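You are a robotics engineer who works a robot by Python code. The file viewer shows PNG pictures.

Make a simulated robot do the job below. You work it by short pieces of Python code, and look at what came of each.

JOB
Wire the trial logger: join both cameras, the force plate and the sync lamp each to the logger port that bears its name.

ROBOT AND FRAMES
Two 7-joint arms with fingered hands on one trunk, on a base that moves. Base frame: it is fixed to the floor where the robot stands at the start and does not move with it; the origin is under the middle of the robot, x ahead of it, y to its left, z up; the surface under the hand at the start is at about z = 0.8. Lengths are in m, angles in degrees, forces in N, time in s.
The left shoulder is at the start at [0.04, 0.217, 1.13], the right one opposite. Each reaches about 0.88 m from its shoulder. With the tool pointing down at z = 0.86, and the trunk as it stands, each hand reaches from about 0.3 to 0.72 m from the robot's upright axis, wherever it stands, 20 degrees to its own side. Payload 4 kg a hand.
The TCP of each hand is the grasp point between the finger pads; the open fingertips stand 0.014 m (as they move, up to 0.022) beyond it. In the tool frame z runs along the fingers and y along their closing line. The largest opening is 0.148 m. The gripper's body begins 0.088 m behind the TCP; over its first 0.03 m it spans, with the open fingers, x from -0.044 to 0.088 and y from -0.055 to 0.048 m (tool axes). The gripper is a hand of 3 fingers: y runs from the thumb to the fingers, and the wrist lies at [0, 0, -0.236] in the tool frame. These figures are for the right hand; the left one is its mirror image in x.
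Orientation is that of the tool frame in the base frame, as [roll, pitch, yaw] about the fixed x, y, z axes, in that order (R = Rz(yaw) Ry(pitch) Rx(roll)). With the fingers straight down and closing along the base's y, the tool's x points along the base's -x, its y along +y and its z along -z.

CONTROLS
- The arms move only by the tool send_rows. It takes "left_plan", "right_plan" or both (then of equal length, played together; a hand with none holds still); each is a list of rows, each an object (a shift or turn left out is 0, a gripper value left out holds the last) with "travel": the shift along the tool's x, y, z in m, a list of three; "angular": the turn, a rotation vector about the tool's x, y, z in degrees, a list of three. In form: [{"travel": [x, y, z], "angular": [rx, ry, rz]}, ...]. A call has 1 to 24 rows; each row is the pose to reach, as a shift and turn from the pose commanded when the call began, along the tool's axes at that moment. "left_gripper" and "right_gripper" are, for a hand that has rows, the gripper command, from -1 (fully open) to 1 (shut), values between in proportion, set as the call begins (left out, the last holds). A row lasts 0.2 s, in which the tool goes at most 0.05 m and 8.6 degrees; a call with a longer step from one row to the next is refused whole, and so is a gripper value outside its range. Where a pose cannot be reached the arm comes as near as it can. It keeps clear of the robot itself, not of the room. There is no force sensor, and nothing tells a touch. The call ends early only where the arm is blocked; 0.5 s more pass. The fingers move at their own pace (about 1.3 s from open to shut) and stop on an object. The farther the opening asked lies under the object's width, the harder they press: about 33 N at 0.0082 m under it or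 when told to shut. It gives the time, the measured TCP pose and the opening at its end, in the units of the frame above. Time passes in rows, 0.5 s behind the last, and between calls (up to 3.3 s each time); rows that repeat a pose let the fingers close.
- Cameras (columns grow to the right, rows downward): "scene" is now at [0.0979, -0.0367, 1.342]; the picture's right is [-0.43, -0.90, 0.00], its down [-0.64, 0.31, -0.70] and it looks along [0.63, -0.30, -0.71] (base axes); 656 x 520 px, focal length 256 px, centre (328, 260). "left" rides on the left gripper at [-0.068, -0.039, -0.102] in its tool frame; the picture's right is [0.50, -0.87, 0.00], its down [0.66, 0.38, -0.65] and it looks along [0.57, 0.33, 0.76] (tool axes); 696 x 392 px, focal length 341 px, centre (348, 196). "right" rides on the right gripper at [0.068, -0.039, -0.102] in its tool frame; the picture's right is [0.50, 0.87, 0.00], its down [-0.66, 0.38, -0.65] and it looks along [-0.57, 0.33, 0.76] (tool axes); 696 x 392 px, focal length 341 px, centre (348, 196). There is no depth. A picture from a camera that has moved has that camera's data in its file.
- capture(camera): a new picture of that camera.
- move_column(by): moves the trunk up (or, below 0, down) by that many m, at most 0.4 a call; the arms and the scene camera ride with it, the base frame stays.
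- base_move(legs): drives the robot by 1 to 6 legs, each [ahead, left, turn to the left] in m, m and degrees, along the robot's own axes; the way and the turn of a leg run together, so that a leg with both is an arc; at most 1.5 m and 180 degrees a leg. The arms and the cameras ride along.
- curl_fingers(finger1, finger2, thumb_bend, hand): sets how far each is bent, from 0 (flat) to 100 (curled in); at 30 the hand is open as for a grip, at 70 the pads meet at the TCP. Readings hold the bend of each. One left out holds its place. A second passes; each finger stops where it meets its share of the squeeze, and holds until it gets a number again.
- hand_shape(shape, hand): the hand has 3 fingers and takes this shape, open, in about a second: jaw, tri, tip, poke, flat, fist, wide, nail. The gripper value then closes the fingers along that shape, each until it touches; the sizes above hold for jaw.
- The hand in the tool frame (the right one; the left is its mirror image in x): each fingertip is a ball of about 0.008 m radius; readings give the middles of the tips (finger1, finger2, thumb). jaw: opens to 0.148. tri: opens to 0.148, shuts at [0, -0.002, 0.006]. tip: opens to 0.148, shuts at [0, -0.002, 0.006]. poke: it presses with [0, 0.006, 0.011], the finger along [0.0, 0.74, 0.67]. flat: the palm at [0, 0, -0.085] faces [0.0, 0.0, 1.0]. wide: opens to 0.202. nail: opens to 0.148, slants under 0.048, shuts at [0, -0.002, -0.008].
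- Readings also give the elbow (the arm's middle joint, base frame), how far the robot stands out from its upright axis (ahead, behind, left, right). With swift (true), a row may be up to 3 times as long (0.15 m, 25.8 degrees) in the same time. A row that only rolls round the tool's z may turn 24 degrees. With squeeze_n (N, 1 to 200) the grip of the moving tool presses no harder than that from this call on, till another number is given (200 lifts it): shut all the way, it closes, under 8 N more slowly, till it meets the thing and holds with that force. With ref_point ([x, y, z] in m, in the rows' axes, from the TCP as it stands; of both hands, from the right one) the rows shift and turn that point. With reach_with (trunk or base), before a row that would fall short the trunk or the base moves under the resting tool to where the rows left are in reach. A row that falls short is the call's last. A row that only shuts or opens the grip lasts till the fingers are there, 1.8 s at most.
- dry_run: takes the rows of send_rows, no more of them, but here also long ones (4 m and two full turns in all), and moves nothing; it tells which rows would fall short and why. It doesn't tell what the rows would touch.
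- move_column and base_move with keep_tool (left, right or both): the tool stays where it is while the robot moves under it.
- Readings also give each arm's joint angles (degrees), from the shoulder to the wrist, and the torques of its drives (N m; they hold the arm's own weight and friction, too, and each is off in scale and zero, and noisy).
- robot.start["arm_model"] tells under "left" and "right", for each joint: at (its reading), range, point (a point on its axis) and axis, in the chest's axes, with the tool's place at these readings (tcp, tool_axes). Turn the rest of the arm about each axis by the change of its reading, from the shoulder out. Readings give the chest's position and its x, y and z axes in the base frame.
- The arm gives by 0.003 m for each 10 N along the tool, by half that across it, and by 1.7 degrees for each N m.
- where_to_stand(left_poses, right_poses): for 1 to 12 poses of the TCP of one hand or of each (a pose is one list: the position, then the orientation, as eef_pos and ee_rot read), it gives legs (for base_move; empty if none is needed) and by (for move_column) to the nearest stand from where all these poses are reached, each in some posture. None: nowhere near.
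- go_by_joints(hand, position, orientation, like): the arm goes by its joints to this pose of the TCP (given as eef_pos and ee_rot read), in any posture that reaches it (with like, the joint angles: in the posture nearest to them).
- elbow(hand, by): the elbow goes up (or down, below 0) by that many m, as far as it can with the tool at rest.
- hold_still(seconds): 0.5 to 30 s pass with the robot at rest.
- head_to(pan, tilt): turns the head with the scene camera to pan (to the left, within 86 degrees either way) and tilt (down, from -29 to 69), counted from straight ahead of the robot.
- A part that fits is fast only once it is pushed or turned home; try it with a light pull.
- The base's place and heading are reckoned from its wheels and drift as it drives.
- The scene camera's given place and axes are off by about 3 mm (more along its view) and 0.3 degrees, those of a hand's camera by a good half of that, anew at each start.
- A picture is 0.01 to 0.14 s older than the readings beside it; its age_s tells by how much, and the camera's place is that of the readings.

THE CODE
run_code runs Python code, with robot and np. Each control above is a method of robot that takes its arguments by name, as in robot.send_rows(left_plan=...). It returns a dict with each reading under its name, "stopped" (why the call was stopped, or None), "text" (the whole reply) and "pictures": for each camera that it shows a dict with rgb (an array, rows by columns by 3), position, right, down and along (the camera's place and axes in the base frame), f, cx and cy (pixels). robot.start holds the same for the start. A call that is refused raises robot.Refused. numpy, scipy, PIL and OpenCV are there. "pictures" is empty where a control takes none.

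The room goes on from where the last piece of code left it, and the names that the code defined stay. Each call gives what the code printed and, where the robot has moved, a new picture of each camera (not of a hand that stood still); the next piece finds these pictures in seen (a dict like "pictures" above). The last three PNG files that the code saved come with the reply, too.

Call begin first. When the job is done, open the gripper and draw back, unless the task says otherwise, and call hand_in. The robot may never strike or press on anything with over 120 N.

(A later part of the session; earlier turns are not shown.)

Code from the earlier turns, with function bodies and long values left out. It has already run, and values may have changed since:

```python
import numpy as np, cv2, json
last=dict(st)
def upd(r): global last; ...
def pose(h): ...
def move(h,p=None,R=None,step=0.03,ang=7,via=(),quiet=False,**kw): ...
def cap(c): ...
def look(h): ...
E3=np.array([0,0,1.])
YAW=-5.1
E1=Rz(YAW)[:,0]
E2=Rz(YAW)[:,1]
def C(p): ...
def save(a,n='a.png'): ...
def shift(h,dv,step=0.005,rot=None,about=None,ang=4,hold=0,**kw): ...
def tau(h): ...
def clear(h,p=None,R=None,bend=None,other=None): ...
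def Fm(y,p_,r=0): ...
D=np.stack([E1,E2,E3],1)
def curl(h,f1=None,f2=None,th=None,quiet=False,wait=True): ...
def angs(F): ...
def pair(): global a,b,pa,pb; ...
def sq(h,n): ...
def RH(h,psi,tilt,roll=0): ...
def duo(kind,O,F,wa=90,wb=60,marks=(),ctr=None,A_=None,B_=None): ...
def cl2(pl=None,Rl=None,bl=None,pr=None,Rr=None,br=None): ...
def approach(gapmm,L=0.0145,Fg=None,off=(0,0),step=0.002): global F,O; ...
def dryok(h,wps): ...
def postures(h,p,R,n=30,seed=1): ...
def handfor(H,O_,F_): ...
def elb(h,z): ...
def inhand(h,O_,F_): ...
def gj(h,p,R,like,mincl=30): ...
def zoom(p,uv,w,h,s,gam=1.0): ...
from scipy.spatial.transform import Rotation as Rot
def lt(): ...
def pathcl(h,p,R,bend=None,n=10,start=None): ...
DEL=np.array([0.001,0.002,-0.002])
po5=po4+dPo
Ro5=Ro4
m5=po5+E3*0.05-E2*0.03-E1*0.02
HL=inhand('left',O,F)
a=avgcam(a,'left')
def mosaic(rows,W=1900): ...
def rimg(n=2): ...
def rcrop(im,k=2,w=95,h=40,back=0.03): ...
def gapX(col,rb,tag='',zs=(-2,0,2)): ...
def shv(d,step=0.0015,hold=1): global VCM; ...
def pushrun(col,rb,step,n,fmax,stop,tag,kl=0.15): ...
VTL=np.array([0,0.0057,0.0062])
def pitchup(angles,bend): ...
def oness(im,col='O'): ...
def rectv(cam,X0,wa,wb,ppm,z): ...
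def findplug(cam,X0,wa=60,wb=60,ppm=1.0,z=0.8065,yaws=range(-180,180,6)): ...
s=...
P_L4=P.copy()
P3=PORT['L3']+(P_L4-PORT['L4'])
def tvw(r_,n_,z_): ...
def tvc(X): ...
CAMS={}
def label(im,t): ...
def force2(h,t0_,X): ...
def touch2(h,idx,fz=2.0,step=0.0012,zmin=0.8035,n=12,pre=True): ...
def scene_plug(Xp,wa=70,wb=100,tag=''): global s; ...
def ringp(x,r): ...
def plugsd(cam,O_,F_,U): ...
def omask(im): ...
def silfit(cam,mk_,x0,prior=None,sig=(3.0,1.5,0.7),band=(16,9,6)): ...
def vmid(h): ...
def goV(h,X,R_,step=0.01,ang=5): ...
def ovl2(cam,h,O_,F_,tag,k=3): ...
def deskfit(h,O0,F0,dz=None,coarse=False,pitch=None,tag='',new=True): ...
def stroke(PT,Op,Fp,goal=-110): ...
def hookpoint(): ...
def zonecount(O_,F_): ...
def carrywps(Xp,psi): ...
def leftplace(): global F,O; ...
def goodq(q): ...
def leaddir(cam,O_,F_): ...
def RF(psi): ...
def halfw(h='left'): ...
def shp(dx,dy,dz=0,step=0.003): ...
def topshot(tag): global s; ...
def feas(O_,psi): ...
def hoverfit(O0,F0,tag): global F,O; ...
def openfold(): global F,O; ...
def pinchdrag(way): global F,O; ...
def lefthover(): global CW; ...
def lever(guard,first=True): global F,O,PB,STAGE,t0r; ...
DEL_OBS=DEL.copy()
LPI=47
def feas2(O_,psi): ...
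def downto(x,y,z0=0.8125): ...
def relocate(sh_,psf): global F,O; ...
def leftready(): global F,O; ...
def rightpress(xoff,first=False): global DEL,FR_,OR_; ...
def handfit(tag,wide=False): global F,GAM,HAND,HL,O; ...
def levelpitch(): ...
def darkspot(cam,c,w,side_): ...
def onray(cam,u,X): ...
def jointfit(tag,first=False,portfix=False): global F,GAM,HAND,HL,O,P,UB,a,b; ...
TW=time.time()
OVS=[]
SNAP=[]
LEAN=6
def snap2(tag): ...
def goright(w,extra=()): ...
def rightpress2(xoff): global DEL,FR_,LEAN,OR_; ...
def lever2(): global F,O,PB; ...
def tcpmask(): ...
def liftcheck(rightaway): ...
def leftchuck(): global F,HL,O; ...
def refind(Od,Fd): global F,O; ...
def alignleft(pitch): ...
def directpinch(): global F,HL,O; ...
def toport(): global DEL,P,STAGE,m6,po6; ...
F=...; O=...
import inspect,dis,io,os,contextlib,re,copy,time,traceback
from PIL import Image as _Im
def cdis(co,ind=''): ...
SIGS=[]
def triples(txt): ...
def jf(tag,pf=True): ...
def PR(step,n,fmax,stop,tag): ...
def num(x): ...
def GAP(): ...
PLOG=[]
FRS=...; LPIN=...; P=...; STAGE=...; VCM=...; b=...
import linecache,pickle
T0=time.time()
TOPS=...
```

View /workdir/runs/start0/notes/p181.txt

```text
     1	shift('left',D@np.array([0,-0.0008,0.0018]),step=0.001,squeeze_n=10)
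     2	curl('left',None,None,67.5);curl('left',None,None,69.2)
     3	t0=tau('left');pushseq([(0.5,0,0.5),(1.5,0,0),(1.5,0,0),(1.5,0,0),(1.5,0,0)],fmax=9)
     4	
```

View /workdir/runs/start0/notes/p183.txt

```text
     1	curl('left',63,63,62)
     2	shift('left',D@np.array([-0.014,0,-0.001]),step=0.003)
     3	look2(wa=60,wb=40,ahead=0.0,wpa=(3,3))
     4	O=P-E1*0.003;F=Fm(0,3);duo('O',O,F,wa=60,wb=40,marks=[P],ctr=O-E1*0.01)
     5	
```

View /workdir/runs/start0/notes/p174.txt

```text
     1	uA=[dpx(1340,405)[1],dpx(1500,390)[1],dpx(1860,362)[1]]
     2	O=O-F[:,0]*0.006+E3*0.002;F=Fm(-5,6)
     3	for k in range(2):
     4	    O,F=autofit([a],'O',O,F,pts=[(b,*uA[0],(0.0135,0,0)),(b,*uA[1],(0,0,0))],lines=[(b,*uA[2],(0,0))],rads=(6,3,2))
     5	print(np.round((O+F[:,0]*0.0145-P)@D*1e3,1),np.round((tipsw('left')-O)@F*1e3,1))
     6	duo('O',O,F,wa=60,wb=48,marks=[P],ctr=O-F[:,0]*0.012)
     7	
```

View /workdir/runs/start0/notes/p173.txt

```text
     1	shift('left',D@np.array([-0.001,0,0.002]),step=0.001,squeeze_n=7)
     2	curl('left',68.2,68.2,66.5);curl('left',68.2,68.2,68.3)
     3	look2(wa=60,wb=48,ahead=0.0)
     4	
```

View /workdir/runs/start0/notes/p172.txt

```text
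     1	ims=[]
     2	def st(d,step=0.001):
     3	    shift('left',D@np.array(d)*1e-3,step=step);ims.append(frame());print(np.round((tipsw('left')-P)@D*1e3,1).tolist(),np.round(force('left',t0),1))
     4	st((0,0,-2.5))
     5	curl('left',69,69);st((0,0,-1.5))
     6	st((-3,0,0));st((-3,0,0))
     7	save(np.hstack(ims))
     8	
```

View /workdir/runs/start0/notes/p171.txt

```text
     1	sq('left',6);ims=[]
     2	curl('left',67.5,67.5);ims.append(frame())
     3	shift('left',D@np.array([0.003,0,0.0005]),step=0.001);ims.append(frame());print(np.round(force('left',t0),1),last['left_fingertips'])
     4	curl('left',68.5,68.5);ims.append(frame())
     5	shift('left',D@np.array([0.0025,0,0]),step=0.001);ims.append(frame());print(np.round(force('left',t0),1),last['left_fingertips'])
     6	print(np.round((tipsw('left')-P)@D*1e3,1));save(np.hstack(ims))
     7	
```

View /workdir/runs/start0/notes/p170.txt

```text
     1	shift('left',-E1*0.001,step=0.0015)
     2	curl('left',66,66,65.5);ims=[frame()]
     3	for d in [(-4,0.4,-0.6),(-4,0.3,-0.4)]:
     4	    shift('left',D@np.array(d)*1e-3,step=0.0015);ims.append(frame());print(np.round((tipsw('left').mean(0)-P)@D*1e3,1))
     5	save(np.hstack(ims))
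     6	
```

View /workdir/runs/start0/notes/p169.txt

```text
     1	pushseq([(1.2,0,-0.3),(1.2,0,-0.3),(1.2,0,-0.3),(1.2,0,-0.2)],fmax=10)
     2	
```

View /workdir/runs/start0/notes/p168.txt

```text
     1	def crop(c,X,w,h,s,rot=False):
     2	    u=np.round(proj(c,X)).astype(int);im=c['rgb'][max(u[1]-h,0):u[1]+h,max(u[0]-w,0):u[0]+w]
     3	    im=cv2.resize(im,(2*w*s,2*h*s),interpolation=cv2.INTER_CUBIC);return im[::-1,::-1] if rot else im
     4	def frame(ua=(352,145),w=40):
     5	    l=cap('left')['rgb'];r=dict(b);r['rgb']=cap('right')['rgb']
     6	    A=cv2.resize(l[ua[1]-50:ua[1]+50,ua[0]-w:ua[0]+w],None,fx=4,fy=4,interpolation=cv2.INTER_CUBIC)
     7	    B=crop(r,P-E1*0.02,w,22,4,True);B=np.clip(B*1.35,0,255).astype(np.uint8)
     8	    return np.vstack([A,B])
     9	def pushseq(steps,fmax=6,show=6):
    10	    ims=[]
    11	    for d in steps:
    12	        shift('left',D@np.array(d)*1e-3,step=0.0015);F_=force('left',t0)
    13	        print('ctr',np.round((tipsw('left').mean(0)-P)@D*1e3,1),'F',np.round(F_,1),np.round(np.array(last['left_fingertips'])*1e3,1).tolist());ims.append(frame())
    14	        if np.linalg.norm(F_)>fmax or last.get('stopped'): break
    15	    save(np.hstack(ims[-show:]))
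    16	pushseq([(1.5,0.2,0),(1.5,0,0),(1.5,0,-0.2),(1.5,0,-0.4),(1.5,0,-0.5)],fmax=4.5)
    17	
```

View /workdir/runs/start0/notes/p167.txt

```text
     1	t0=tau('left')
     2	shift('left',D@np.array([0.0022,0.0002,0.001]),step=0.0015);print(force('left',t0));look2()
     3	
```

View /workdir/runs/start0/notes/p166.txt

```text
     1	def approach(gapmm,L=0.0145,Fg=None,off=(0,0),step=0.002):
     2	    global O,F
     3	    tip=O+F[:,0]*L;dv=P-E1*gapmm*1e-3+(E2*off[0]+E3*off[1])*1e-3-tip
     4	    rv=None if Fg is None else Rot.from_matrix(Fg@F.T).as_rotvec(degrees=True)
     5	    print('move',np.round(dv@D*1e3,1),None if rv is None else np.round(rv@D,1))
     6	    shift('left',dv,step=step,rot=rv,about=tip,ang=2)
     7	def look2(kind='O',wa=48,wb=40,ahead=0.008,wpa=(9,9),wpb=(4,6)):
     8	    global a,b,O,F,pa,pb
     9	    bo=b;pa=look('left');pb=look('right');a=C(pa);b=dict(bo);b['rgb']=pb['rgb']
    10	    ua=findu(pa,a,P,*wpa)
    11	    if ua is not None and np.linalg.norm(ua-proj(a,P))<8: a=align(a,P,ua)
    12	    else: print('no port in a')
    13	    O,F=fromcam(a,*HAND);print('tip by own camera',np.round((O+F[:,0]*MOD[kind]['L']-P)@D*1e3,1))
    14	    duo(kind,O,F,wa=wa,wb=wb,marks=[P],ctr=O+F[:,0]*ahead)
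    15	approach(4,Fg=Fm(0,-5.3));look2()
    16	
```

View /workdir/runs/start0/notes/p201.txt

```text
     1	r1=cap('right')['rgb'].copy();l1=cap('left')['rgb'].copy()
     2	ims=[];st((-4,0,-1),step=0.002);st((-6,0,0),step=0.002);st((-10,0,2),step=0.003)
     3	r2=cap('right')['rgb'].copy()
     4	def z(im,x0,y0,x1,y1,s): return cv2.resize(im[y0:y1,x0:x1],None,fx=s,fy=s,interpolation=cv2.INTER_CUBIC)
     5	save(np.vstack([z(i,165,145,405,245,5)[::-1,::-1] for i in (r1,r2)]),'b.png');save(np.hstack(ims))
```

View /workdir/runs/start0/notes/p994.txt

```text
     1	TW=time.time();TOPS=[];OVS=[];SNAP=[];DEL_OBS=DEL.copy();LPI=47;LPIN=0.0142
     2	def feas2(O_,psi):
     3	    F_=Fm(psi,0);q,e,ml=ik('left',O_-F_[:,0]*0.042+E3*0.008,RH('left',psi,LPI),np.array(last['left_joint angles'],float));ml=ml if e<0.03 else -99
     4	    qr,e,m=ik('right',O_+F_[:,0]*0.033+E3*0.018,RC('right',psi+180,53),np.array([73,16,-81,61,-83,82,-101.]))
     5	    return round(ml),round(min(m,qr[3]-18) if e<0.03 else -99)
     6	def downto(x,y,z0=0.8125):
     7	    d=O+F[:,0]*x*1e-3+F[:,1]*y*1e-3-vmid('left');d[2]=0;shift('left',d,step=0.004)
     8	    if vmid('left')[2]>z0+0.001: shift('left',[0,0,z0-vmid('left')[2]],step=0.004)
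     9	    touch2('left',[0,1],fz=2.4,step=0.0011,zmin=0.8025);shift('left',[0,0,0.0008])
    10	def snap2(tag):
    11	    SNAP.append(label(np.vstack([zoom(cap('left'),(350,148),52,55,3,gam=0.75),zoom(cap('right'),(320,112),52,55,3,gam=0.75)]),tag+' w%.1f'%halfw()))
    12	def relocate(sh_,psf):
    13	    global O,F
    14	    goV('left',np.r_[O[:2],0.8063]-F[:,0]*0.014+E3*0.018,RH('left',angs(F)[0],LPI),step=0.008)
    15	    O,F,q=deskfit('left',O,F,coarse=True,tag='hover');assert q[0]>0.7 and q[2]>280
    16	    curl('left',64.2,64.2,58,quiet=True);downto(-14,0);sq('left',8);curl('left',69.3,69.3,None,quiet=True);print('  pinch w %.1f'%halfw())
    17	    Vc=O-F[:,0]*0.012;pc=angs(F)[0];Ff=Fm(psf,0);Of=tvw(*sh_,0.8063)
    18	    for back in(0.030,0.012):
    19	        d=Of-Ff[:,0]*back-Vc;d[2]=0;shift('left',d,step=0.004,rot=[0,0,psf-pc],about=vmid('left'),ang=3);Vc=Vc+d;pc=psf
    20	    print('  after drag w %.1f'%halfw());curl('left',63,63,None,quiet=True)
    21	    O,F=Of,Ff;shp(-7,0,3.5);O,F,q=deskfit('left',O,F,coarse=True,tag='moved');assert q[0]>0.7 and q[2]>280
    22	    print('   at',np.round(tvc(O)),'lead',leaddir(CAMS['left'],O,F))
    23	def leftready():
    24	    global O,F
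    25	    dpsi=angs(F)[0]-(np.degrees(np.arctan2(pose('left')[1][1,2],pose('left')[1][0,2]))-YAW)
    26	    if abs(dpsi)>3: shift('left',[0,0,0],rot=[0,0,dpsi],about=vmid('left'),ang=3)
    27	    curl('left',None,None,64,quiet=True);downto(-28,0)
    28	    O,F,q=deskfit('left',O,F,dz=0.0031,tag='down');assert goodq(q)
    29	def rightpress(xoff,first=False):
    30	    global DEL,OR_,FR_
    31	    e1=Fm(angs(F)[0],0)[:,0];Rr=RC('right',angs(F)[0]+180,53)
    32	    if first:
    33	        cv_=np.mean(last['right_fingertips'][:2],0);X=O+e1*0.038+E3*0.042
    34	        w=[(X-E2*0.08-E1*0.03+E3*0.07-Rr@cv_,Rr),(X-Rr@cv_,Rr)]
    35	        c1,c2=pathcl('right',*w[0]),pathcl('right',*w[1],start=w[0]);assert min(list(c1.values())+list(c2.values()))>6,(c1,c2)
    36	        assert dryok('right',w);move('right',w[1][0],Rr,via=w[:1],step=0.022,ang=7,quiet=True)
    37	        OR_,FR_,q=deskfit('right',O,F,coarse=True,tag='high');assert q[0]>0.6 and q[2]>200
    38	    goV('right',OR_+e1*0.027+E3*0.017,Rr,step=0.008)
    39	    OR_,FR_,q=deskfit('right',OR_,F,coarse=not first,tag='mid');assert goodq(q)
    40	    shift('right',OR_+e1*0.024+E3*0.0125-vmid('right'),step=0.003)
    41	    OR_,FR_,q=deskfit('right',OR_,FR_,tag='low');assert goodq(q)
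    42	    e=0.5*(vmid('right')-OR_)+0.5*(e1*0.024+E3*0.0125);DEL=O-OR_
    43	    d=e1*(xoff+3)*1e-3+E3*0.0118-e;p_,R_=pose('right');c=cl2(pr=p_+d,Rr=R_),cl2(pr=p_+d-E3*0.009-e1*0.003,Rr=R_);print('  DEL',np.round(DEL*1e3,1),c[0][0],c[1][0]);assert min(c[0][0],c[1][0])>-5
    44	    shift('right',d,step=0.003);shift('right',-e1*0.003-E3*0.003,step=0.002)
    45	    r_=touch2('right',[0,1],fz=2.5,step=0.0014,zmin=0.8035,n=9,pre=False);snap2('press');return r_
    46	def handfit(tag,wide=False):
    47	    global O,F,HL,HAND,GAM
    48	    cam=CAMS['left']=C(look('left'));O0,F0=fromhand('left',HL);T=tipsw('left');y0,p0=angs(F0)[:2];best=None
    49	    for dp in((0,-12,12) if wide else (0,)):
    50	        O1=O0-F0[:,0]*0.02+Fm(y0,p0+dp)[:,0]*0.02
    51	        mk_=lambda x:(O1+x[:3]*1e-3,Fm(y0+x[3],p0+dp+x[4]))
    52	        def prior(x):
    53	            O_,F_=mk_(x);L=(T-O_)@F_*1e3;return np.r_[4*(np.hypot(L[:2,1],L[:2,2])-12.2),0.05*x[:3],0.04*x[3:]]
    54	        x,q=silfit(cam,mk_,np.zeros(5),prior=prior,sig=(4.5,1.8,0.7),band=(22,10,6));sc=q[0]-1.5*q[1]-0.01*np.abs(prior(x)[:2]).sum()+q[2]*5e-5
    55	        if best is None or sc>best[0]: best=(sc,*mk_(x),q)
    56	    _,O,F,q=best;HL=inhand('left',O,F);HAND=tocam(cam,O,F);GAM=float(np.degrees(np.arcsin(-pose('left')[1][2,2]))+angs(F)[1]);L=(T-O)@F*1e3
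    57	    print('  h',tag,'yp',np.round(angs(F)[:2]),'gam %.0f'%GAM,np.round(L).astype(int).tolist(),q);OVS.append(ovl2(cam,'left',O,F,tag))
    58	    return bool(q[0]>0.8 and q[1]<0.25 and q[2]>220 and -30<L[:2,0].mean()<-8 and np.abs(np.hypot(L[:2,1],L[:2,2])-12.2).max()<3.5)
    59	def leftchuck():
    60	    global O,F,HL
    61	    Fh=Fm(angs(F)[0],0);d=O-F[:,0]*0.0235-vmid('left')-Fh[:,0]*0.002;d[2]=0;shift('left',d,step=0.002)
    62	    curl('left',65.2,65.2,None,quiet=True);O,F,q=deskfit('left',O,F,dz=0.0044,pitch=angs(F)[1],tag='near')
    63	    d=(O-F[:,0]*0.0235-vmid('left'))@Fh*1e3;shp(np.clip(d[0]-0.7,-2.5,2.5),np.clip(d[1],-2,2),0,0.0015)
    64	    curl('left',65.9,65.9,None,quiet=True);touch2('left',[0,1],fz=2.4,step=0.0009,n=7,pre=False);snap2('down')
    65	    sq('left',8);curl('left',67.4,67.4,None,quiet=True);snap2('67.4');curl('left',68.4,68.4,None,quiet=True);upd(robot.hold_still(seconds=2));snap2('68.4')
    66	    shift('right',[0,0,0.0009]);shift('left',[0,0,0.0035],step=0.0015,rot=-9*Fh[:,1],about=vmid('left'),ang=1.5,hold=3);snap2('raised')
    67	    F=Fm(angs(F)[0],-25);O=vmid('left')+F[:,2]*0.006+F[:,0]*0.023;HL=inhand('left',O,F);handfit('cradle',True)
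    68	    curl('left',None,None,66.6,quiet=True);curl('left',None,None,68.4,quiet=True);lt();snap2('thumb')
    69	    shift('right',E3*0.012+Fh[:,0]*0.009,step=0.0025);snap2('let go')
    70	    shift('left',[0,0,0.014],step=0.0015,hold=5);snap2('lift');ok=handfit('lift',True);lt()
    71	    shift('right',-E2*0.07-E1*0.01+E3*0.07,step=0.015)
    72	    if ok:
    73	        shift('left',[0,0,0.016],step=0.003,hold=8);ok=handfit('lift2',True)
    74	    return ok
    75	def levelpitch():
    76	    for pg in np.arange(0,-13,-1.5):
    77	        if clear('left',*handfor(HL,P-E1*0.012,Fm(0,pg)))['desk']>=7: return float(pg)
    78	    return -12.
    79	def darkspot(cam,c,w,side_):
    80	    g=cam['rgb'].astype(np.float32).mean(2)
    81	    S=cv2.GaussianBlur(g,(0,0),sigmaX=0.8,sigmaY=3.0)-cv2.GaussianBlur(g,(0,0),sigmaX=3.5,sigmaY=3.0) if side_ else cv2.GaussianBlur(g,(0,0),2.3)-cv2.GaussianBlur(g,(0,0),7)
    82	    u,v=int(c[0]),int(c[1]);i0,j0=max(10,v-w),max(10,u-w);sub=S[i0:v+w+1,j0:u+w+1];i,j=np.unravel_index(sub.argmin(),sub.shape);i+=i0;j+=j0
    83	    hw,hh=(3,8) if side_ else (7,7);T=g[i-hh:i+hh+1,j-hw:j+hw+1];bg=np.percentile(T,75);W=np.clip(bg-T-0.4*(bg-T.min()),0,None);yy,xx=np.mgrid[-hh:hh+1,-hw:hw+1]
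    84	    return np.array([j+.5+(W*xx).sum()/W.sum(),i+.5+(W*yy).sum()/W.sum()]),float(-S[i,j])
    85	def onray(cam,u,X):
    86	    o,d=ray(cam,*u);d=d/np.linalg.norm(d);return o+d*((X-o)@d)
    87	def jointfit(tag,first=False,portfix=False):
    88	    global a,b,O,F,P,HL,HAND,UB,GAM
    89	    a=avgcam(C(look('left')),'left',2)
    90	    if first: b=shifted(C(look('right')),DEL)
    91	    b=avgcam(b,'right',2);O0,F0=fromcam(a,*HAND)
    92	    ua,sa=darkspot(a,proj(a,P),15 if first else 9,False);ub,sb=darkspot(b,proj(b,P),11 if first else 3,True)
    93	    if not portfix: UB=ub
    94	    P=onray(a,ua,P);b=shifted(b,P-onray(b,UB,P))
    95	    views=[(a,0.034),(b,0.020)];MK=[omask(c['rgb']) for c,_ in views];y0,p0=angs(F0)[:2]
    96	    mk_=lambda x:(O0+x[:3]*1e-3,Fm(y0+x[3],p0+x[4]));x=np.zeros(7)
    97	    for s_,bd in((4.5,22),(1.8,10),(0.8,6)):
    98	        O_,F_=mk_(x);S=[]
    99	        for (cam,xc),(m,ok) in zip(views,MK):
   100	            c=proj(cam,O_-F_[:,0]*0.016).astype(int);jj,ii=np.meshgrid(np.arange(max(0,c[0]-80),min(696,c[0]+80)),np.arange(max(0,c[1]-80),min(392,c[1]+80)));jj=jj.ravel();ii=ii.ravel()
   101	            U=np.stack([jj+.5,ii+.5],1);A=proj(cam,O_-F_[:,0]*xc);k=(plugsd(cam,O_,F_,U)<bd)&ok[ii,jj]&((U-A)@(proj(cam,O_)-A)>0);S.append((cam,U[k],m[ii[k],jj[k]]))
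   102	        def res(x):
   103	            O_,F_=mk_(x);return np.concatenate([1/(1+np.exp(np.clip((plugsd(cam,O_,F_,U)-x[5+i])/s_,-30,30)))-mv for i,(cam,U,mv) in enumerate(S)]+[3*x[5:],0.05*x[:3],0.05*x[3:5]])
   104	        x=least_squares(res,x,max_nfev=20).x
   105	    O,F=mk_(x);HL=inhand('left',O,F);HAND=tocam(a,O,F);qs=[];GAM=float(np.degrees(np.arcsin(-pose('left')[1][2,2]))+angs(F)[1])
   106	    for i,(cam,U,mv) in enumerate(S):
   107	        d=plugsd(cam,O,F,U)-x[5+i];ins=d<-1.5;out=(d>1.5)&(d<5);qs.append((round(float(mv[ins].mean()),2) if ins.any() else 0,round(float(mv[out].mean()),2) if out.any() else 1,int(ins.sum())))
   108	    tip=(O+F[:,0]*LPIN-P)@D*1e3;print('  j',tag,'yp',np.round(angs(F)[:2],1),'gam %.0f'%GAM,'tip',np.round(tip,1),qs,'spots %.0f %.0f'%(sa,sb),np.round((tipsw('left')-O)@F*1e3).astype(int).tolist())
   109	    OVS.extend([label(over(c,'O',O,F,w=59,h=52,s=4,rot=False,marks=[P],ctr=P-E1*0.016),tag) for c in(a,b)])
   110	    return bool(all(q[0]>0.8 and q[1]<0.2 and q[2]>150 for q in qs) and sa>20 and sb>3),tip
   111	def toport():
   112	    global P,DEL,po6,m6,STAGE
   113	    P=P3.copy();po6=po5+(P3-P_L4);m6=m5+(P3-P_L4);DEL=DEL_OBS.copy()
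   114	    curl('right',58,58,None,quiet=True);curl('right',None,None,67,quiet=True);curl('right',68,68,None,quiet=True)
   115	    assert min(pathcl('right',m6,Ro5).values())>8 and dryok('right',[(m6,Ro5)]);move('right',m6,Ro5,step=0.02,ang=8,quiet=True)
   116	    O1=O.copy();ps=angs(F)[0]
   117	    for k in range(4):
   118	        pg=levelpitch();p1=min(-6,GAM-22)
   119	        X,ypr=[(np.r_[O1[:2],0.858],(ps,p1)),(np.r_[(O1[:2]+(P-E1*0.06)[:2])/2,0.866],(ps/2,p1)),(P-E1*0.055+E3*0.008,(0,pg-3)),(P-E1*0.030-E3*LPIN*np.sin(np.radians(pg)),(0,pg))][k]
   120	        p_,R_=handfor(HL,X,Fm(*ypr));c=pathcl('left',p_,R_);assert min(c.values())>3,c
   121	        if not dryok('left',[(p_,R_)]): elb('left',1.16);assert dryok('left',[(p_,R_)])
   122	        move('left',p_,R_,step=0.005,ang=2.5,quiet=True);assert handfit('carry%d'%k)
   123	    STAGE='at port';print('left q',last['left_joint angles'],'cl',cl2(pr=po6,Rr=Ro5),clear('right',po6,Ro5),round(plugcl('right',po6,Ro5,ports=('L4','FP','SL'))*1e3))
   124	    assert cl2(pr=po6,Rr=Ro5)[0]>3 and dryok('right',[(po6,Ro5)]);move('right',po6,Ro5,step=0.01,quiet=True);STAGE='observed'
   125	    ok,tip=jointfit('far',True);assert ok and np.abs(tip[1:]).max()<12
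   126	    pg=levelpitch();approach(7,L=LPIN,Fg=Fm(0,pg));ok,tip=jointfit('7mm');assert ok and np.abs(tip[1:]).max()<4
   127	    approach(3.5,L=LPIN,Fg=Fm(0,levelpitch()));ok,tip=jointfit('3mm',portfix=True)
   128	STAGE='start'
   129	try:
   130	    res_=[(sh_,ps,*feas2(tvw(*sh_,0.8063),ps)) for sh_ in((-120,70),(-114,84)) for ps in(-42,-46,-50,-55)];print(res_)
   131	    good=[r_ for r_ in res_ if r_[2]>=5 and r_[3]>=3]
   132	    sh_,psf,_,_=max(good,key=lambda r_:r_[1]-0.25*r_[0][1]) if good else max(res_,key=lambda r_:min(r_[2:]));print('choose',sh_,psf)
   133	    relocate(sh_,psf);STAGE='moved';topshot('moved')
   134	    leftready();STAGE='left down';print('t',round(time.time()-TW))
   135	    assert lever(330),'no tilt';STAGE='tilted';print('t',round(time.time()-TW))
   136	    assert leftchuck(),'not held';STAGE='held';print('t',round(time.time()-TW))
   137	    if time.time()-TW<400: toport()
   138	except Exception: print(traceback.format_exc()[-500:])
   139	try:
   140	    topshot('end');sn=SNAP[-12:];save(mosaic([sn[:6],sn[6:],TOPS[-3:]]),'t.png')
   141	    o_=OVS if len(OVS)<=20 else OVS[-20:];save(mosaic([o_[k:k+5] for k in range(0,20,5)]),'o.png')
   142	    if STAGE=='observed': duo('O',O,F,wa=48,wb=48,marks=[P],ctr=P-E1*0.012)
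   143	    else:
   144	        pair();save(np.hstack([ovl2(a,'left',O,F,'left',6),zoom(b,(325,120),79,70,6,gam=0.7)]),'a.png')
   145	except Exception: print(traceback.format_exc()[-400:])
   146	print(STAGE,last['right_bend'],last['right_joint angles'],last['left_bend'],last['left_joint angles'],'wall',round(time.time()-TW),time.gmtime()[3:5])
```

View /workdir/runs/start0/notes/p146.txt

```text
     1	print(last['left_fingertips'],last['left_bend'])
     2	ims=[]
     3	curl('left',None,None,69);ims.append(BV())
     4	sq('right',6);curl('right',66,66);ims.append(BV());print(last['left_fingertips'])
     5	shift('right',[0,-0.03,0.015],step=0.005);ims.append(BV());print(last['left_fingertips'])
     6	save(np.hstack(ims))
     7	
```

View /workdir/runs/start0/notes/p148.txt

```text
     1	mfit(pts=[(515,668,-38),(578,555,-28),(1535,700,0)],lines=[(1335,535,(0,0))],tips=[(1470,130,0.4),(720,70,0.3)],wd=0.5)
     2	p_,R_=pose('left');print('plug in tool: O',np.round((O-p_)@R_*1e3,1),'axis',np.round(F[:,0]@R_,2))
     3	print(last['left_bend'])
     4	D2(back=0.012,wa=120,wb=120)
     5	
```

View /workdir/runs/start0/notes/p150.txt

```text
     1	shift('left',[0,0,-0.030],step=0.004,squeeze_n=8);O=O-E3*0.030;stat('left');ims=[BV(back=0.01,w=100,hh=70,s=3)]
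     2	curl('left',None,None,63);ims.append(BV(back=0.01,w=100,hh=70,s=3))
     3	curl('left',68,68);ims.append(BV(back=0.01,w=100,hh=70,s=3))
     4	save(np.hstack(ims))
     5	
```

View /workdir/runs/start0/notes/p152.txt

```text
     1	mfit(pts=[(385,535,-38),(428,470,-28),(515,300,0,0.6),(543,235,13.3,0.6),(1522,428,0),(1613,508,13.3)],lines=[(1440,355,(0,0))],tips=[(550,45),(660,320,0.3)],wd=0.3)
     2	print(O)
     3	curl('left',None,None,52)
     4	Rr=RC('right',angs(F)[0]+180,42);G=O-DEL-F[:,0]*0.007+F[:,2]*0.0005
     5	print(clear('right',G-Rr@ccl,Rr),cl2(pr=G-Rr@ccl,Rr=Rr),cl2(pr=G-Rr@ccl,Rr=Rr,br=(68,68,100)))
     6	
```

View /workdir/runs/start0/notes/p154.txt

```text
     1	shift('right',F@np.array([-0.0014,0.0014,-0.0016]),step=0.002)
     2	ims=[]
     3	curl('right',66.5,66.5);ims.append(BV(back=0.008))
     4	curl('right',68,68);ims.append(BV(back=0.008))
     5	curl('right',69.3,69.3);ims.append(BV(back=0.008));tp()
     6	save(np.hstack(ims))
     7	
```

View /workdir/runs/start0/notes/p156.txt

```text
     1	mfit(pts=[(290,570,-38),(328,470,-28),(455,245,0,0.5),(475,165,13.3,0.5),(1228,100,-38),(1335,195,-28),(1622,505,0),(1762,640,13.3)],tips=[(315,170),(1440,15,0.4)],wd=0.2,pinch='right')
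     2	OR=tocam(b,O,F);print(O,cl2())
     3	curl('left',None,None,63)
     4	Rl=RH('left',angs(F)[0],22);G=O-F[:,0]*0.0235
     5	print(cl2(G-Rl@c3,Rl,(64,64,64)),cl2(G-Rl@c3,Rl,(68,68,68)),clear('left',G-Rl@c3,Rl))
     6	
```

View /workdir/runs/start0/notes/p158.txt

```text
     1	mfit(pts=[(435,605,-38),(460,500,-28),(510,230,0,0.4),(533,140,13.3,0.4),(1195,115,-38),(1592,520,0),(1732,660,13.3)],tips=[(382,182),(1510,78,0.5)],wd=0.25,pinch='right')
     2	OR=tocam(b,O,F)
     3	m=tipsw('left').mean(0);dv=O-F[:,0]*0.0235-m;print(np.round(dv@F*1e3,1))
     4	shift('left',dv,step=0.0015,squeeze_n=7)
     5	ims=[]
     6	curl('left',66.5,66.5,66.5);ims.append(BV(back=0.015));tp()
     7	save(np.hstack(ims))
     8	
```

View /workdir/runs/start0/notes/p162.txt

```text
     1	Fg=Fm(0,-6)
     2	pg,Rg=goal('left',O,F,P+E3*(0.0145*np.sin(np.radians(6))),0.0145+0.03,Fg)
     3	p_,R_=pose('left');rv=Rot.from_matrix(Rg@R_.T).as_rotvec()
     4	wps=[(p_+E3*0.03,R_)]+[(p_+(pg-p_)*t+E3*0.03,Rot.from_rotvec(rv*t).as_matrix()@R_) for t in np.linspace(0,1,7)[1:]]+[(pg,Rg),(pg+E1*0.045,Rg)]
     5	dry('left',wps);track('left',[(str(i),p,R) for i,(p,R) in enumerate(wps)])
     6	Ro=Rt('right',72,35,178);po=P-0.07*E1-0.125*E2+np.array([0,0,0.012])
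     7	print(clear('right',po,Ro,bend=(40,45,40)))
     8	move('right',pose('right')[0]+[0.02,-0.07,0.06],RC('right',85,35))
     9	curl('right',40,45,40)
    10	move('right',po,Ro,via=[(po+[-0.02,-0.02,0.06],Rt('right',78,35,-120)),(po+[0,-0.01,0.04],Ro)])
    11	for p,R in wps: print(clear('left',p,R),end=' ')
    12	
```

View /workdir/runs/start0/notes/rest0.txt

```text
     1	# cdis (piece 996)
     2	def cdis(co,ind=''):
     3	    out=[];line=[]
     4	    for i in dis.get_instructions(co):
     5	        if i.starts_line and line: out.append(ind+' '.join(line)); line=[]
     6	        o=i.opname
     7	        if o in('RESUME','PRECALL','PUSH_NULL','CACHE','NOP','EXTENDED_ARG','COPY_FREE_VARS','MAKE_CELL'): continue
     8	        if o.startswith('LOAD_ATTR') or o=='LOAD_METHOD': t='.'+str(i.argval)
     9	        elif o.startswith('LOAD_CONST'): t='<code>' if hasattr(i.argval,'co_code') else repr(i.argval)
    10	        elif o.startswith('LOAD'): t=str(i.argval)
    11	        elif o.startswith('STORE'): t='=>'+('G:' if 'GLOBAL' in o else '')+str(i.argval)
    12	        elif o in('BINARY_OP','COMPARE_OP'): t=i.argrepr
    13	        elif o.startswith('CALL'): t='call%s'%i.arg
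    14	        else: t=o.lower()[:14]+('' if i.arg is None else ':'+str(i.argrepr or i.arg))
    15	        line.append(t)
    16	    out.append(ind+' '.join(line))
    17	    for c in co.co_consts:
    18	        if hasattr(c,'co_code'): out.append(ind+'-- sub '+c.co_name); out+=cdis(c,ind+'   ')
    19	    return out
    20	# triples (piece 996)
    21	def triples(txt):
    22	    o=[]
    23	    for m in re.findall(r'[\[\(]([^\[\]\(\)]*)[\]\)]',txt):
    24	        v=re.findall(r'-?\d+\.?\d*(?:e-?\d+)?',m)
    25	        if len(v)==3: o.append(np.array([float(x) for x in v]))
    26	    return o
    27	# jf (piece 996)
    28	def jf(tag,pf=True):
    29	    s=io.StringIO(); r=None
    30	    try:
    31	        with contextlib.redirect_stdout(s): r=jointfit(tag,portfix=pf)
    32	    except Exception: print('jointfit failed',traceback.format_exc()[-300:])
    33	    txt=s.getvalue(); print(tag,'|',txt[-350:].strip(),'| ret',re.sub(r'\s+',' ',repr(r))[:140])
    34	    return triples(txt)
    35	# PR (piece 996)
    36	def PR(step,n,fmax,stop,tag):
    37	    ps=list(inspect.signature(pushrun).parameters)
    38	    kw=dict(step=step,n=n,fmax=fmax,stop=stop,tag=tag)
    39	    if all(k in ps for k in kw): return pushrun('O',5.3,**kw)
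    40	    return pushrun('O',5.3,step,n,fmax,stop,tag)
    41	# num (piece 996)
    42	def num(x):
    43	    try:
    44	        v=float(np.ravel(x)[0]); return v if np.isfinite(v) else None
    45	    except Exception: return None
    46	# GAP (piece 996)
    47	def GAP():
    48	    try: return num(gapX('O',5.3))
    49	    except Exception:
    50	        print('gapX failed',traceback.format_exc()[-200:]); return None
    51	# stopA (piece 996)
    52	        def stopA(g,f):
    53	            g=num(g); PLOG.append((float(VCM[0])-v0,g,num(f)))
    54	            trav=float(VCM[0])-v0
    55	            if g is None: return trav>g0-13+2
    56	            lag=g-(g0-trav)
    57	            return g<9.9 or (lag>1.7 and g>11.5 and trav>g0-13+0.5)
    58	# stopB (piece 996)
    59	                def stopB(g,f):
    60	                    g=num(g); f=num(f); trav=float(VCM[0])-v0; PLOG.append((trav,g,f))
    61	                    if trav>g0+6.0: return True
    62	                    if g is None: return False
    63	                    return (g<1.2 and f is not None and abs(f)>14) or g>11.8
    64	# rightpress (piece 994)
    65	def rightpress(xoff,first=False):
    66	    global DEL,OR_,FR_
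    67	    e1=Fm(angs(F)[0],0)[:,0];Rr=RC('right',angs(F)[0]+180,53)
    68	    if first:
    69	        cv_=np.mean(last['right_fingertips'][:2],0);X=O+e1*0.038+E3*0.042
    70	        w=[(X-E2*0.08-E1*0.03+E3*0.07-Rr@cv_,Rr),(X-Rr@cv_,Rr)]
    71	        c1,c2=pathcl('right',*w[0]),pathcl('right',*w[1],start=w[0]);assert min(list(c1.values())+list(c2.values()))>6,(c1,c2)
    72	        assert dryok('right',w);move('right',w[1][0],Rr,via=w[:1],step=0.022,ang=7,quiet=True)
    73	        OR_,FR_,q=deskfit('right',O,F,coarse=True,tag='high');assert q[0]>0.6 and q[2]>200
    74	    goV('right',OR_+e1*0.027+E3*0.017,Rr,step=0.008)
    75	    OR_,FR_,q=deskfit('right',OR_,F,coarse=not first,tag='mid');assert goodq(q)
    76	    shift('right',OR_+e1*0.024+E3*0.0125-vmid('right'),step=0.003)
    77	    OR_,FR_,q=deskfit('right',OR_,FR_,tag='low');assert goodq(q)
    78	    e=0.5*(vmid('right')-OR_)+0.5*(e1*0.024+E3*0.0125);DEL=O-OR_
    79	    d=e1*(xoff+3)*1e-3+E3*0.0118-e;p_,R_=pose('right');c=cl2(pr=p_+d,Rr=R_),cl2(pr=p_+d-E3*0.009-e1*0.003,Rr=R_);print('  DEL',np.round(DEL*1e3,1),c[0][0],c[1][0]);assert min(c[0][0],c[1][0])>-5
    80	    shift('right',d,step=0.003);shift('right',-e1*0.003-E3*0.003,step=0.002)
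    81	    r_=touch2('right',[0,1],fz=2.5,step=0.0014,zmin=0.8035,n=9,pre=False);snap2('press');return r_
    82	# feas2 (piece 994)
    83	def feas2(O_,psi):
    84	    F_=Fm(psi,0);q,e,ml=ik('left',O_-F_[:,0]*0.042+E3*0.008,RH('left',psi,LPI),np.array(last['left_joint angles'],float));ml=ml if e<0.03 else -99
    85	    qr,e,m=ik('right',O_+F_[:,0]*0.033+E3*0.018,RC('right',psi+180,53),np.array([73,16,-81,61,-83,82,-101.]))
    86	    return round(ml),round(min(m,qr[3]-18) if e<0.03 else -99)
    87	# relocate (piece 994)
    88	def relocate(sh_,psf):
    89	    global O,F
    90	    goV('left',np.r_[O[:2],0.8063]-F[:,0]*0.014+E3*0.018,RH('left',angs(F)[0],LPI),step=0.008)
    91	    O,F,q=deskfit('left',O,F,coarse=True,tag='hover');assert q[0]>0.7 and q[2]>280
    92	    curl('left',64.2,64.2,58,quiet=True);downto(-14,0);sq('left',8);curl('left',69.3,69.3,None,quiet=True);print('  pinch w %.1f'%halfw())
    93	    Vc=O-F[:,0]*0.012;pc=angs(F)[0];Ff=Fm(psf,0);Of=tvw(*sh_,0.8063)
    94	    for back in(0.030,0.012):
    95	        d=Of-Ff[:,0]*back-Vc;d[2]=0;shift('left',d,step=0.004,rot=[0,0,psf-pc],about=vmid('left'),ang=3);Vc=Vc+d;pc=psf
    96	    print('  after drag w %.1f'%halfw());curl('left',63,63,None,quiet=True)
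    97	    O,F=Of,Ff;shp(-7,0,3.5);O,F,q=deskfit('left',O,F,coarse=True,tag='moved');assert q[0]>0.7 and q[2]>280
    98	    print('   at',np.round(tvc(O)),'lead',leaddir(CAMS['left'],O,F))
    99	# leftready (piece 994)
   100	def leftready():
   101	    global O,F
   102	    dpsi=angs(F)[0]-(np.degrees(np.arctan2(pose('left')[1][1,2],pose('left')[1][0,2]))-YAW)
   103	    if abs(dpsi)>3: shift('left',[0,0,0],rot=[0,0,dpsi],about=vmid('left'),ang=3)
   104	    curl('left',None,None,64,quiet=True);downto(-28,0)
   105	    O,F,q=deskfit('left',O,F,dz=0.0031,tag='down');assert goodq(q)
   106	# goodq (piece 993)
   107	def goodq(q): return q[0]>0.7 and q[1]<0.22 and q[2]>280
   108	# lefthover (piece 993)
   109	def lefthover():
   110	    global CW
   111	    psi_=angs(F)[0];CW=carrywps(O,psi_);R_=RH('left',psi_,42);W0=(O-F[:,0]*0.027+E3*0.045-R_@np.array([0,0.012,0.006]),R_)
   112	    up=np.r_[O[:2],0.92];w=[(up,RH('left',70,68)),(up+E1*0.04,RH('left',15,42)),CW[0]]
   113	    shift('left',E3*0.05,step=0.015);curl('left',61.5,61.5,58,quiet=True)
   114	    assert dryok('left',w);move('left',*w[2],via=w[:2],step=0.03,ang=8,quiet=True);topshot('hover')
   115	    ok_=dryok('left',[W0,(W0[0]-E3*0.044,R_)])
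   116	    if not ok_: elb('left',1.17);ok_=dryok('left',[W0,(W0[0]-E3*0.044,R_)])
   117	    if ok_: move('left',*W0,step=0.015,ang=5,quiet=True)
   118	    else:
   119	        ps_=sorted([t for t in postures('left',W0[0]+E3*0.06,R_) if t[2][2]>0.97],key=lambda t:-t[1]);assert gj('left',W0[0]+E3*0.06,R_,ps_[0][0],mincl=20)
   120	        move('left',*W0,step=0.015,quiet=True)
   121	    print('left q',last['left_joint angles'],last['left_elbow'],'way back ok',dryok('left',CW))
   122	# lever (piece 993)
   123	def lever(guard,first=True):
   124	    global O,F,PB,t0r,STAGE
   125	    _,Fb_,q=deskfit('left',O,F,dz=0.0031,pitch=0,tag='base',new=False);PB=angs(Fb_)[1]
   126	    for att,xo in enumerate((8.0,6.5)):
   127	        if time.time()-TW>guard: return False
   128	        if att:
   129	            shift('right',E3*0.012+F[:,0]*0.004,step=0.003);O,F,q=deskfit('left',O,F,dz=0.0031,tag='again')
   130	        t0r,fz_=rightpress(xo,first=first and att==0)
   131	        O,F,q=deskfit('left',O,F,dz=0.0031,pitch=-8,tag='press');STAGE='pressed'
   132	        if angs(F)[1]-PB>-11:
   133	            sq('right',20);curl('right',76,76,None)
   134	            if force2('right',t0r,vmid('right'))[2]<3.5: shift('right',[0,0,-0.0012])
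   135	            O,F,q=deskfit('left',O,F,dz=0.0031,pitch=-8,tag='press2')
   136	        if angs(F)[1]-PB<-8: return True
   137	        F=Fm(angs(F)[0],0)
   138	    return False
   139	# ringp (piece 992)
   140	def ringp(x,r): return np.stack([np.full(20,float(x)),r*np.cos(TH20),r*np.sin(TH20)],1)*1e-3
   141	# stroke (piece 992)
   142	def stroke(PT,Op,Fp,goal=-110):
   143	    curl('left',68,68,32,quiet=True)
   144	    Rh=RH('left',105,110);tht=np.array(last['left_fingertips'])[2];PT=np.array(PT,float)
   145	    hp=lambda z_: tvw(PT[0,0],PT[0,1],z_)+LOFF-Rh@tht
   146	    w=[(np.array([0.51,-0.21,0.97]),RH('left',50,65)),(hp(0.89),Rh)]
   147	    c1,c2=pathcl('left',*w[0]),pathcl('left',*w[1],start=w[0]);assert min(list(c1.values())+list(c2.values()))>15,(c1,c2)
   148	    assert dryok('left',w+[(hp(0.812),Rh)])
   149	    move('left',w[1][0],w[1][1],via=w[:1],step=0.035,ang=8,quiet=True);move('left',hp(0.8155),Rh,step=0.012,quiet=True)
   150	    touch2('left',[2],step=0.0013,zmin=0.8025);shift('left',[0,0,0.001])
   151	    SS=np.r_[0,np.cumsum(np.linalg.norm(np.diff(PT,axis=0),axis=1))];at=lambda s_:np.array([np.interp(s_,SS,PT[:,0]),np.interp(s_,SS,PT[:,1])])
   152	    s0=0;rp=tvc(Op)[0];lastT=0;stall=0;out=[]
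   153	    while s0<SS[-1]-1:
   154	        ds=min(32 if s0==0 else 25,(rp-goal)/2+(15 if s0==0 else 0),SS[-1]-s0)
   155	        if ds<3: break
   156	        d=at(s0+ds)-at(s0);t_=tau('left');r=shift('left',(-E2*d[0]-E1*d[1])*1e-3,step=0.006);s0+=ds
   157	        F_=force2('left',t_,tipsw('left')[2])
   158	        O_,F2,sc_=scene_plug(Op-Fp[:,0]*0.014+E2*ds*1e-3,tag='s%d'%s0)
   159	        if sc_>0.66: moved=rp-tvc(O_)[0];Op,Fp=O_,F2;rp=tvc(Op)[0]
   160	        else: moved=2*ds;rp-=moved;Op=Op+E2*moved*1e-3
   161	        out.append('(%d: %d,%d y%d F%.0f)'%(s0,*tvc(Op),angs(Fp)[0],np.hypot(*F_[:2])))
   162	        stall=stall+1 if (s0>125 and moved<0.5*ds) else 0
   163	        if r.get('stopped') or np.hypot(*F_[:2])>8.5 or stall>=2: break
   164	        if s0-lastT>85: touch2('left',[2],fz=3,step=0.0008,zmin=0.8025,n=4,pre=False);shift('left',[0,0,0.0012]);lastT=s0
   165	    print(' '.join(out))
   166	    shift('left',-E2*0.007+E3*0.002,step=0.005);shift('left',E3*0.08,step=0.012)
   167	    pl_=np.array([0.52,-0.03,0.98]);assert dryok('left',[(pl_,RH('left',35,55))]);move('left',pl_,RH('left',35,55),step=0.04,ang=8,quiet=True)
   168	    return scene_plug(tvw(0,30,0),125,270,'after')
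   169	# hookpoint (piece 992)
   170	def hookpoint():
   171	    im,X=rectv(s,tvw(-60,60,0),110,220,1.0,0.803);mo=oness(im)>0.3;mr=oness(im,'R')>0.3
   172	    j=np.where(mo.sum(0)>=3)[0][0];i=int(np.median(np.where(mo[:,j:j+4])[0]))
   173	    dt=cv2.distanceTransform((~(mo|mr)).astype(np.uint8),cv2.DIST_L2,3);i0=max(0,i-10)
   174	    sub=dt[i0:i+11,j+12:j+32];u,v=np.unravel_index(sub.argmax(),sub.shape);return tvc(X[i0+u,j+12+v]),float(sub.max())
   175	# zonecount (piece 992)
   176	def zonecount(O_,F_):
   177	    im,X=rectv(s,O_,60,60,1.0,0.804);m=(oness(im)>0.4)|(oness(im,'R')>0.4);L=(X-O_)@F_*1e3;x,y=L[...,0],np.abs(L[...,1])
   178	    return int((m&(x>-32)&(x<-12)&(y>10)&(y<27)).sum()),int((m&(x>5)&(x<26)&(y<16)).sum())
   179	# leftplace (piece 992)
   180	def leftplace():
   181	    global O,F
   182	    O,F,q=deskfit('left',O,F,coarse=True,tag='high');assert goodq(q)
   183	    goV('left',O-F[:,0]*0.027+E3*0.016,RH('left',angs(F)[0],42),step=0.008)
   184	    O,F,q=deskfit('left',O,F,tag='mid');assert goodq(q)
   185	    shift('left',O-F[:,0]*0.027+E3*0.007-vmid('left'),step=0.004)
   186	    touch2('left',[0,1]);shift('left',[0,0,0.0008]);curl('left',None,None,63.5,quiet=True)
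   187	    O,F,q=deskfit('left',O,F,dz=0.0031,tag='down');assert goodq(q)
   188	# carryL (piece 985)
   189	def carryL(wps,kind='R',step=0.006,ang=3):
   190	    global O,F
   191	    ims=[]
   192	    for X,ypr in wps:
   193	        p_,R_=handfor(HL,np.array(X),Fm(*ypr))
   194	        c=pathcl('left',p_,R_)
   195	        if min(c.values())<8: print('NOT CLEAR',c);break
   196	        if not dryok('left',[(p_,R_)]): break
   197	        r=move('left',p_,R_,step=step,ang=ang);O,F=fromhand('left',HL);lt();print('   elbow',last['left_elbow'])
   198	        ims.append(lcrop(kind,w=80,h=80,k=3))
   199	        if r.get('stopped'): break
   200	    if ims: save(np.hstack(ims),'a.png')
   201	# lcrop (piece 979)
   202	def lcrop(kind,w=90,h=75,k=5,back=0.012,new=True):
   203	    global a
   204	    if new: a=C(look('left'))
   205	    c=proj(a,O-F[:,0]*back);LC.update(o=np.array([int(round(c[0]))-w,int(round(c[1]))-h]),k=k)
   206	    return over(a,kind,O,F,w=w,h=h,s=k,rot=False,marks=tipsw('left'),ctr=O-F[:,0]*back)
   207	# lpx (piece 979)
   208	def lpx(x,y): return LC['o']+(np.array([x,y])+0.5)/LC['k']
   209	# z2s (piece 966)
   210	def z2s(u,v): return (375-80+u/10.,292-52+v/10.)
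   211	# big (piece 961)
   212	def big():
   213	    r_=dict(b);r_['rgb']=cap('right')['rgb']
   214	    return zoom(r_,proj(r_,P-E1*0.018),75,36,6,gam=0.7)[::-1,::-1]
   215	# ovl (piece 955)
   216	def ovl(cam,pts,c,hw,hh,k,flip=False):
   217	    im=zoom(cam,c,hw,hh,k,gam=0.7).copy()
   218	    for X,col in pts:
   219	        u=(np.array(proj(cam,X))-np.array([int(c[0])-hw,int(c[1])-hh]))*k
   220	        cv2.circle(im,(int(u[0]),int(u[1])),3,col,-1)
   221	    return im[::-1,::-1] if flip else im
   222	# fr2 (piece 927)
   223	def fr2():
   224	    l=C(look('left'));r=C(look('right'))
   225	    return np.vstack([zoom(l,(355,150),60,55,4,gam=0.7),zoom(r,(355,150),60,55,4,gam=0.6)])
   226	# cl3 (piece 919)
   227	def cl3(pl,Rl,bl,pr,Rr,br):
   228	    S=spheres('left',pl,Rl,bl);T=spheres('right',pr,Rr,br);T[:,:3]+=DEL
   229	    d=np.linalg.norm(S[:,None,:3]-T[None,:,:3],axis=2)-S[:,None,3]-T[None,:,3]
   230	    return round(d[:12].min()*1e3),round(d[12:36].min()*1e3),round(d[36:].min()*1e3)
   231	# rpose (piece 912)
   232	def rpose(O_,F_,x=-0.0035):
   233	    R_=F_@Rrel;return pinchpose('right',O_+F_@np.array([x,0,0.003]),R_,64.7),R_
   234	# flatfit (piece 907)
   235	def flatfit(cam,pts,z=0.8047,y0=None,O0=None):
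   236	    O0=O if O0 is None else O0;y0=angs(F)[0] if y0 is None else y0
   237	    def res(x):
   238	        O_=np.r_[O0[:2]+x[:2]*1e-3,z];F_=Fm(x[2],0,0)
   239	        return np.concatenate([proj(cam,O_+F_@(np.array(X)*1e-3))-np.array(u) for u,X in pts])
   240	    s_=least_squares(res,[0,0,y0]);x=s_.x;print('res',np.round(s_.fun,1),'O',np.round(O0[:2]+x[:2]*1e-3,4),'yaw',round(x[2],1));return np.r_[O0[:2]+x[:2]*1e-3,z],Fm(x[2],0,0)
   241	# vpose (piece 907)
   242	def vpose(x,z,bend,R): 
   243	    X=O-DEL+F[:,0]*x;X[2]=z;return pinchpose('right',X,R,bend)
   244	
```

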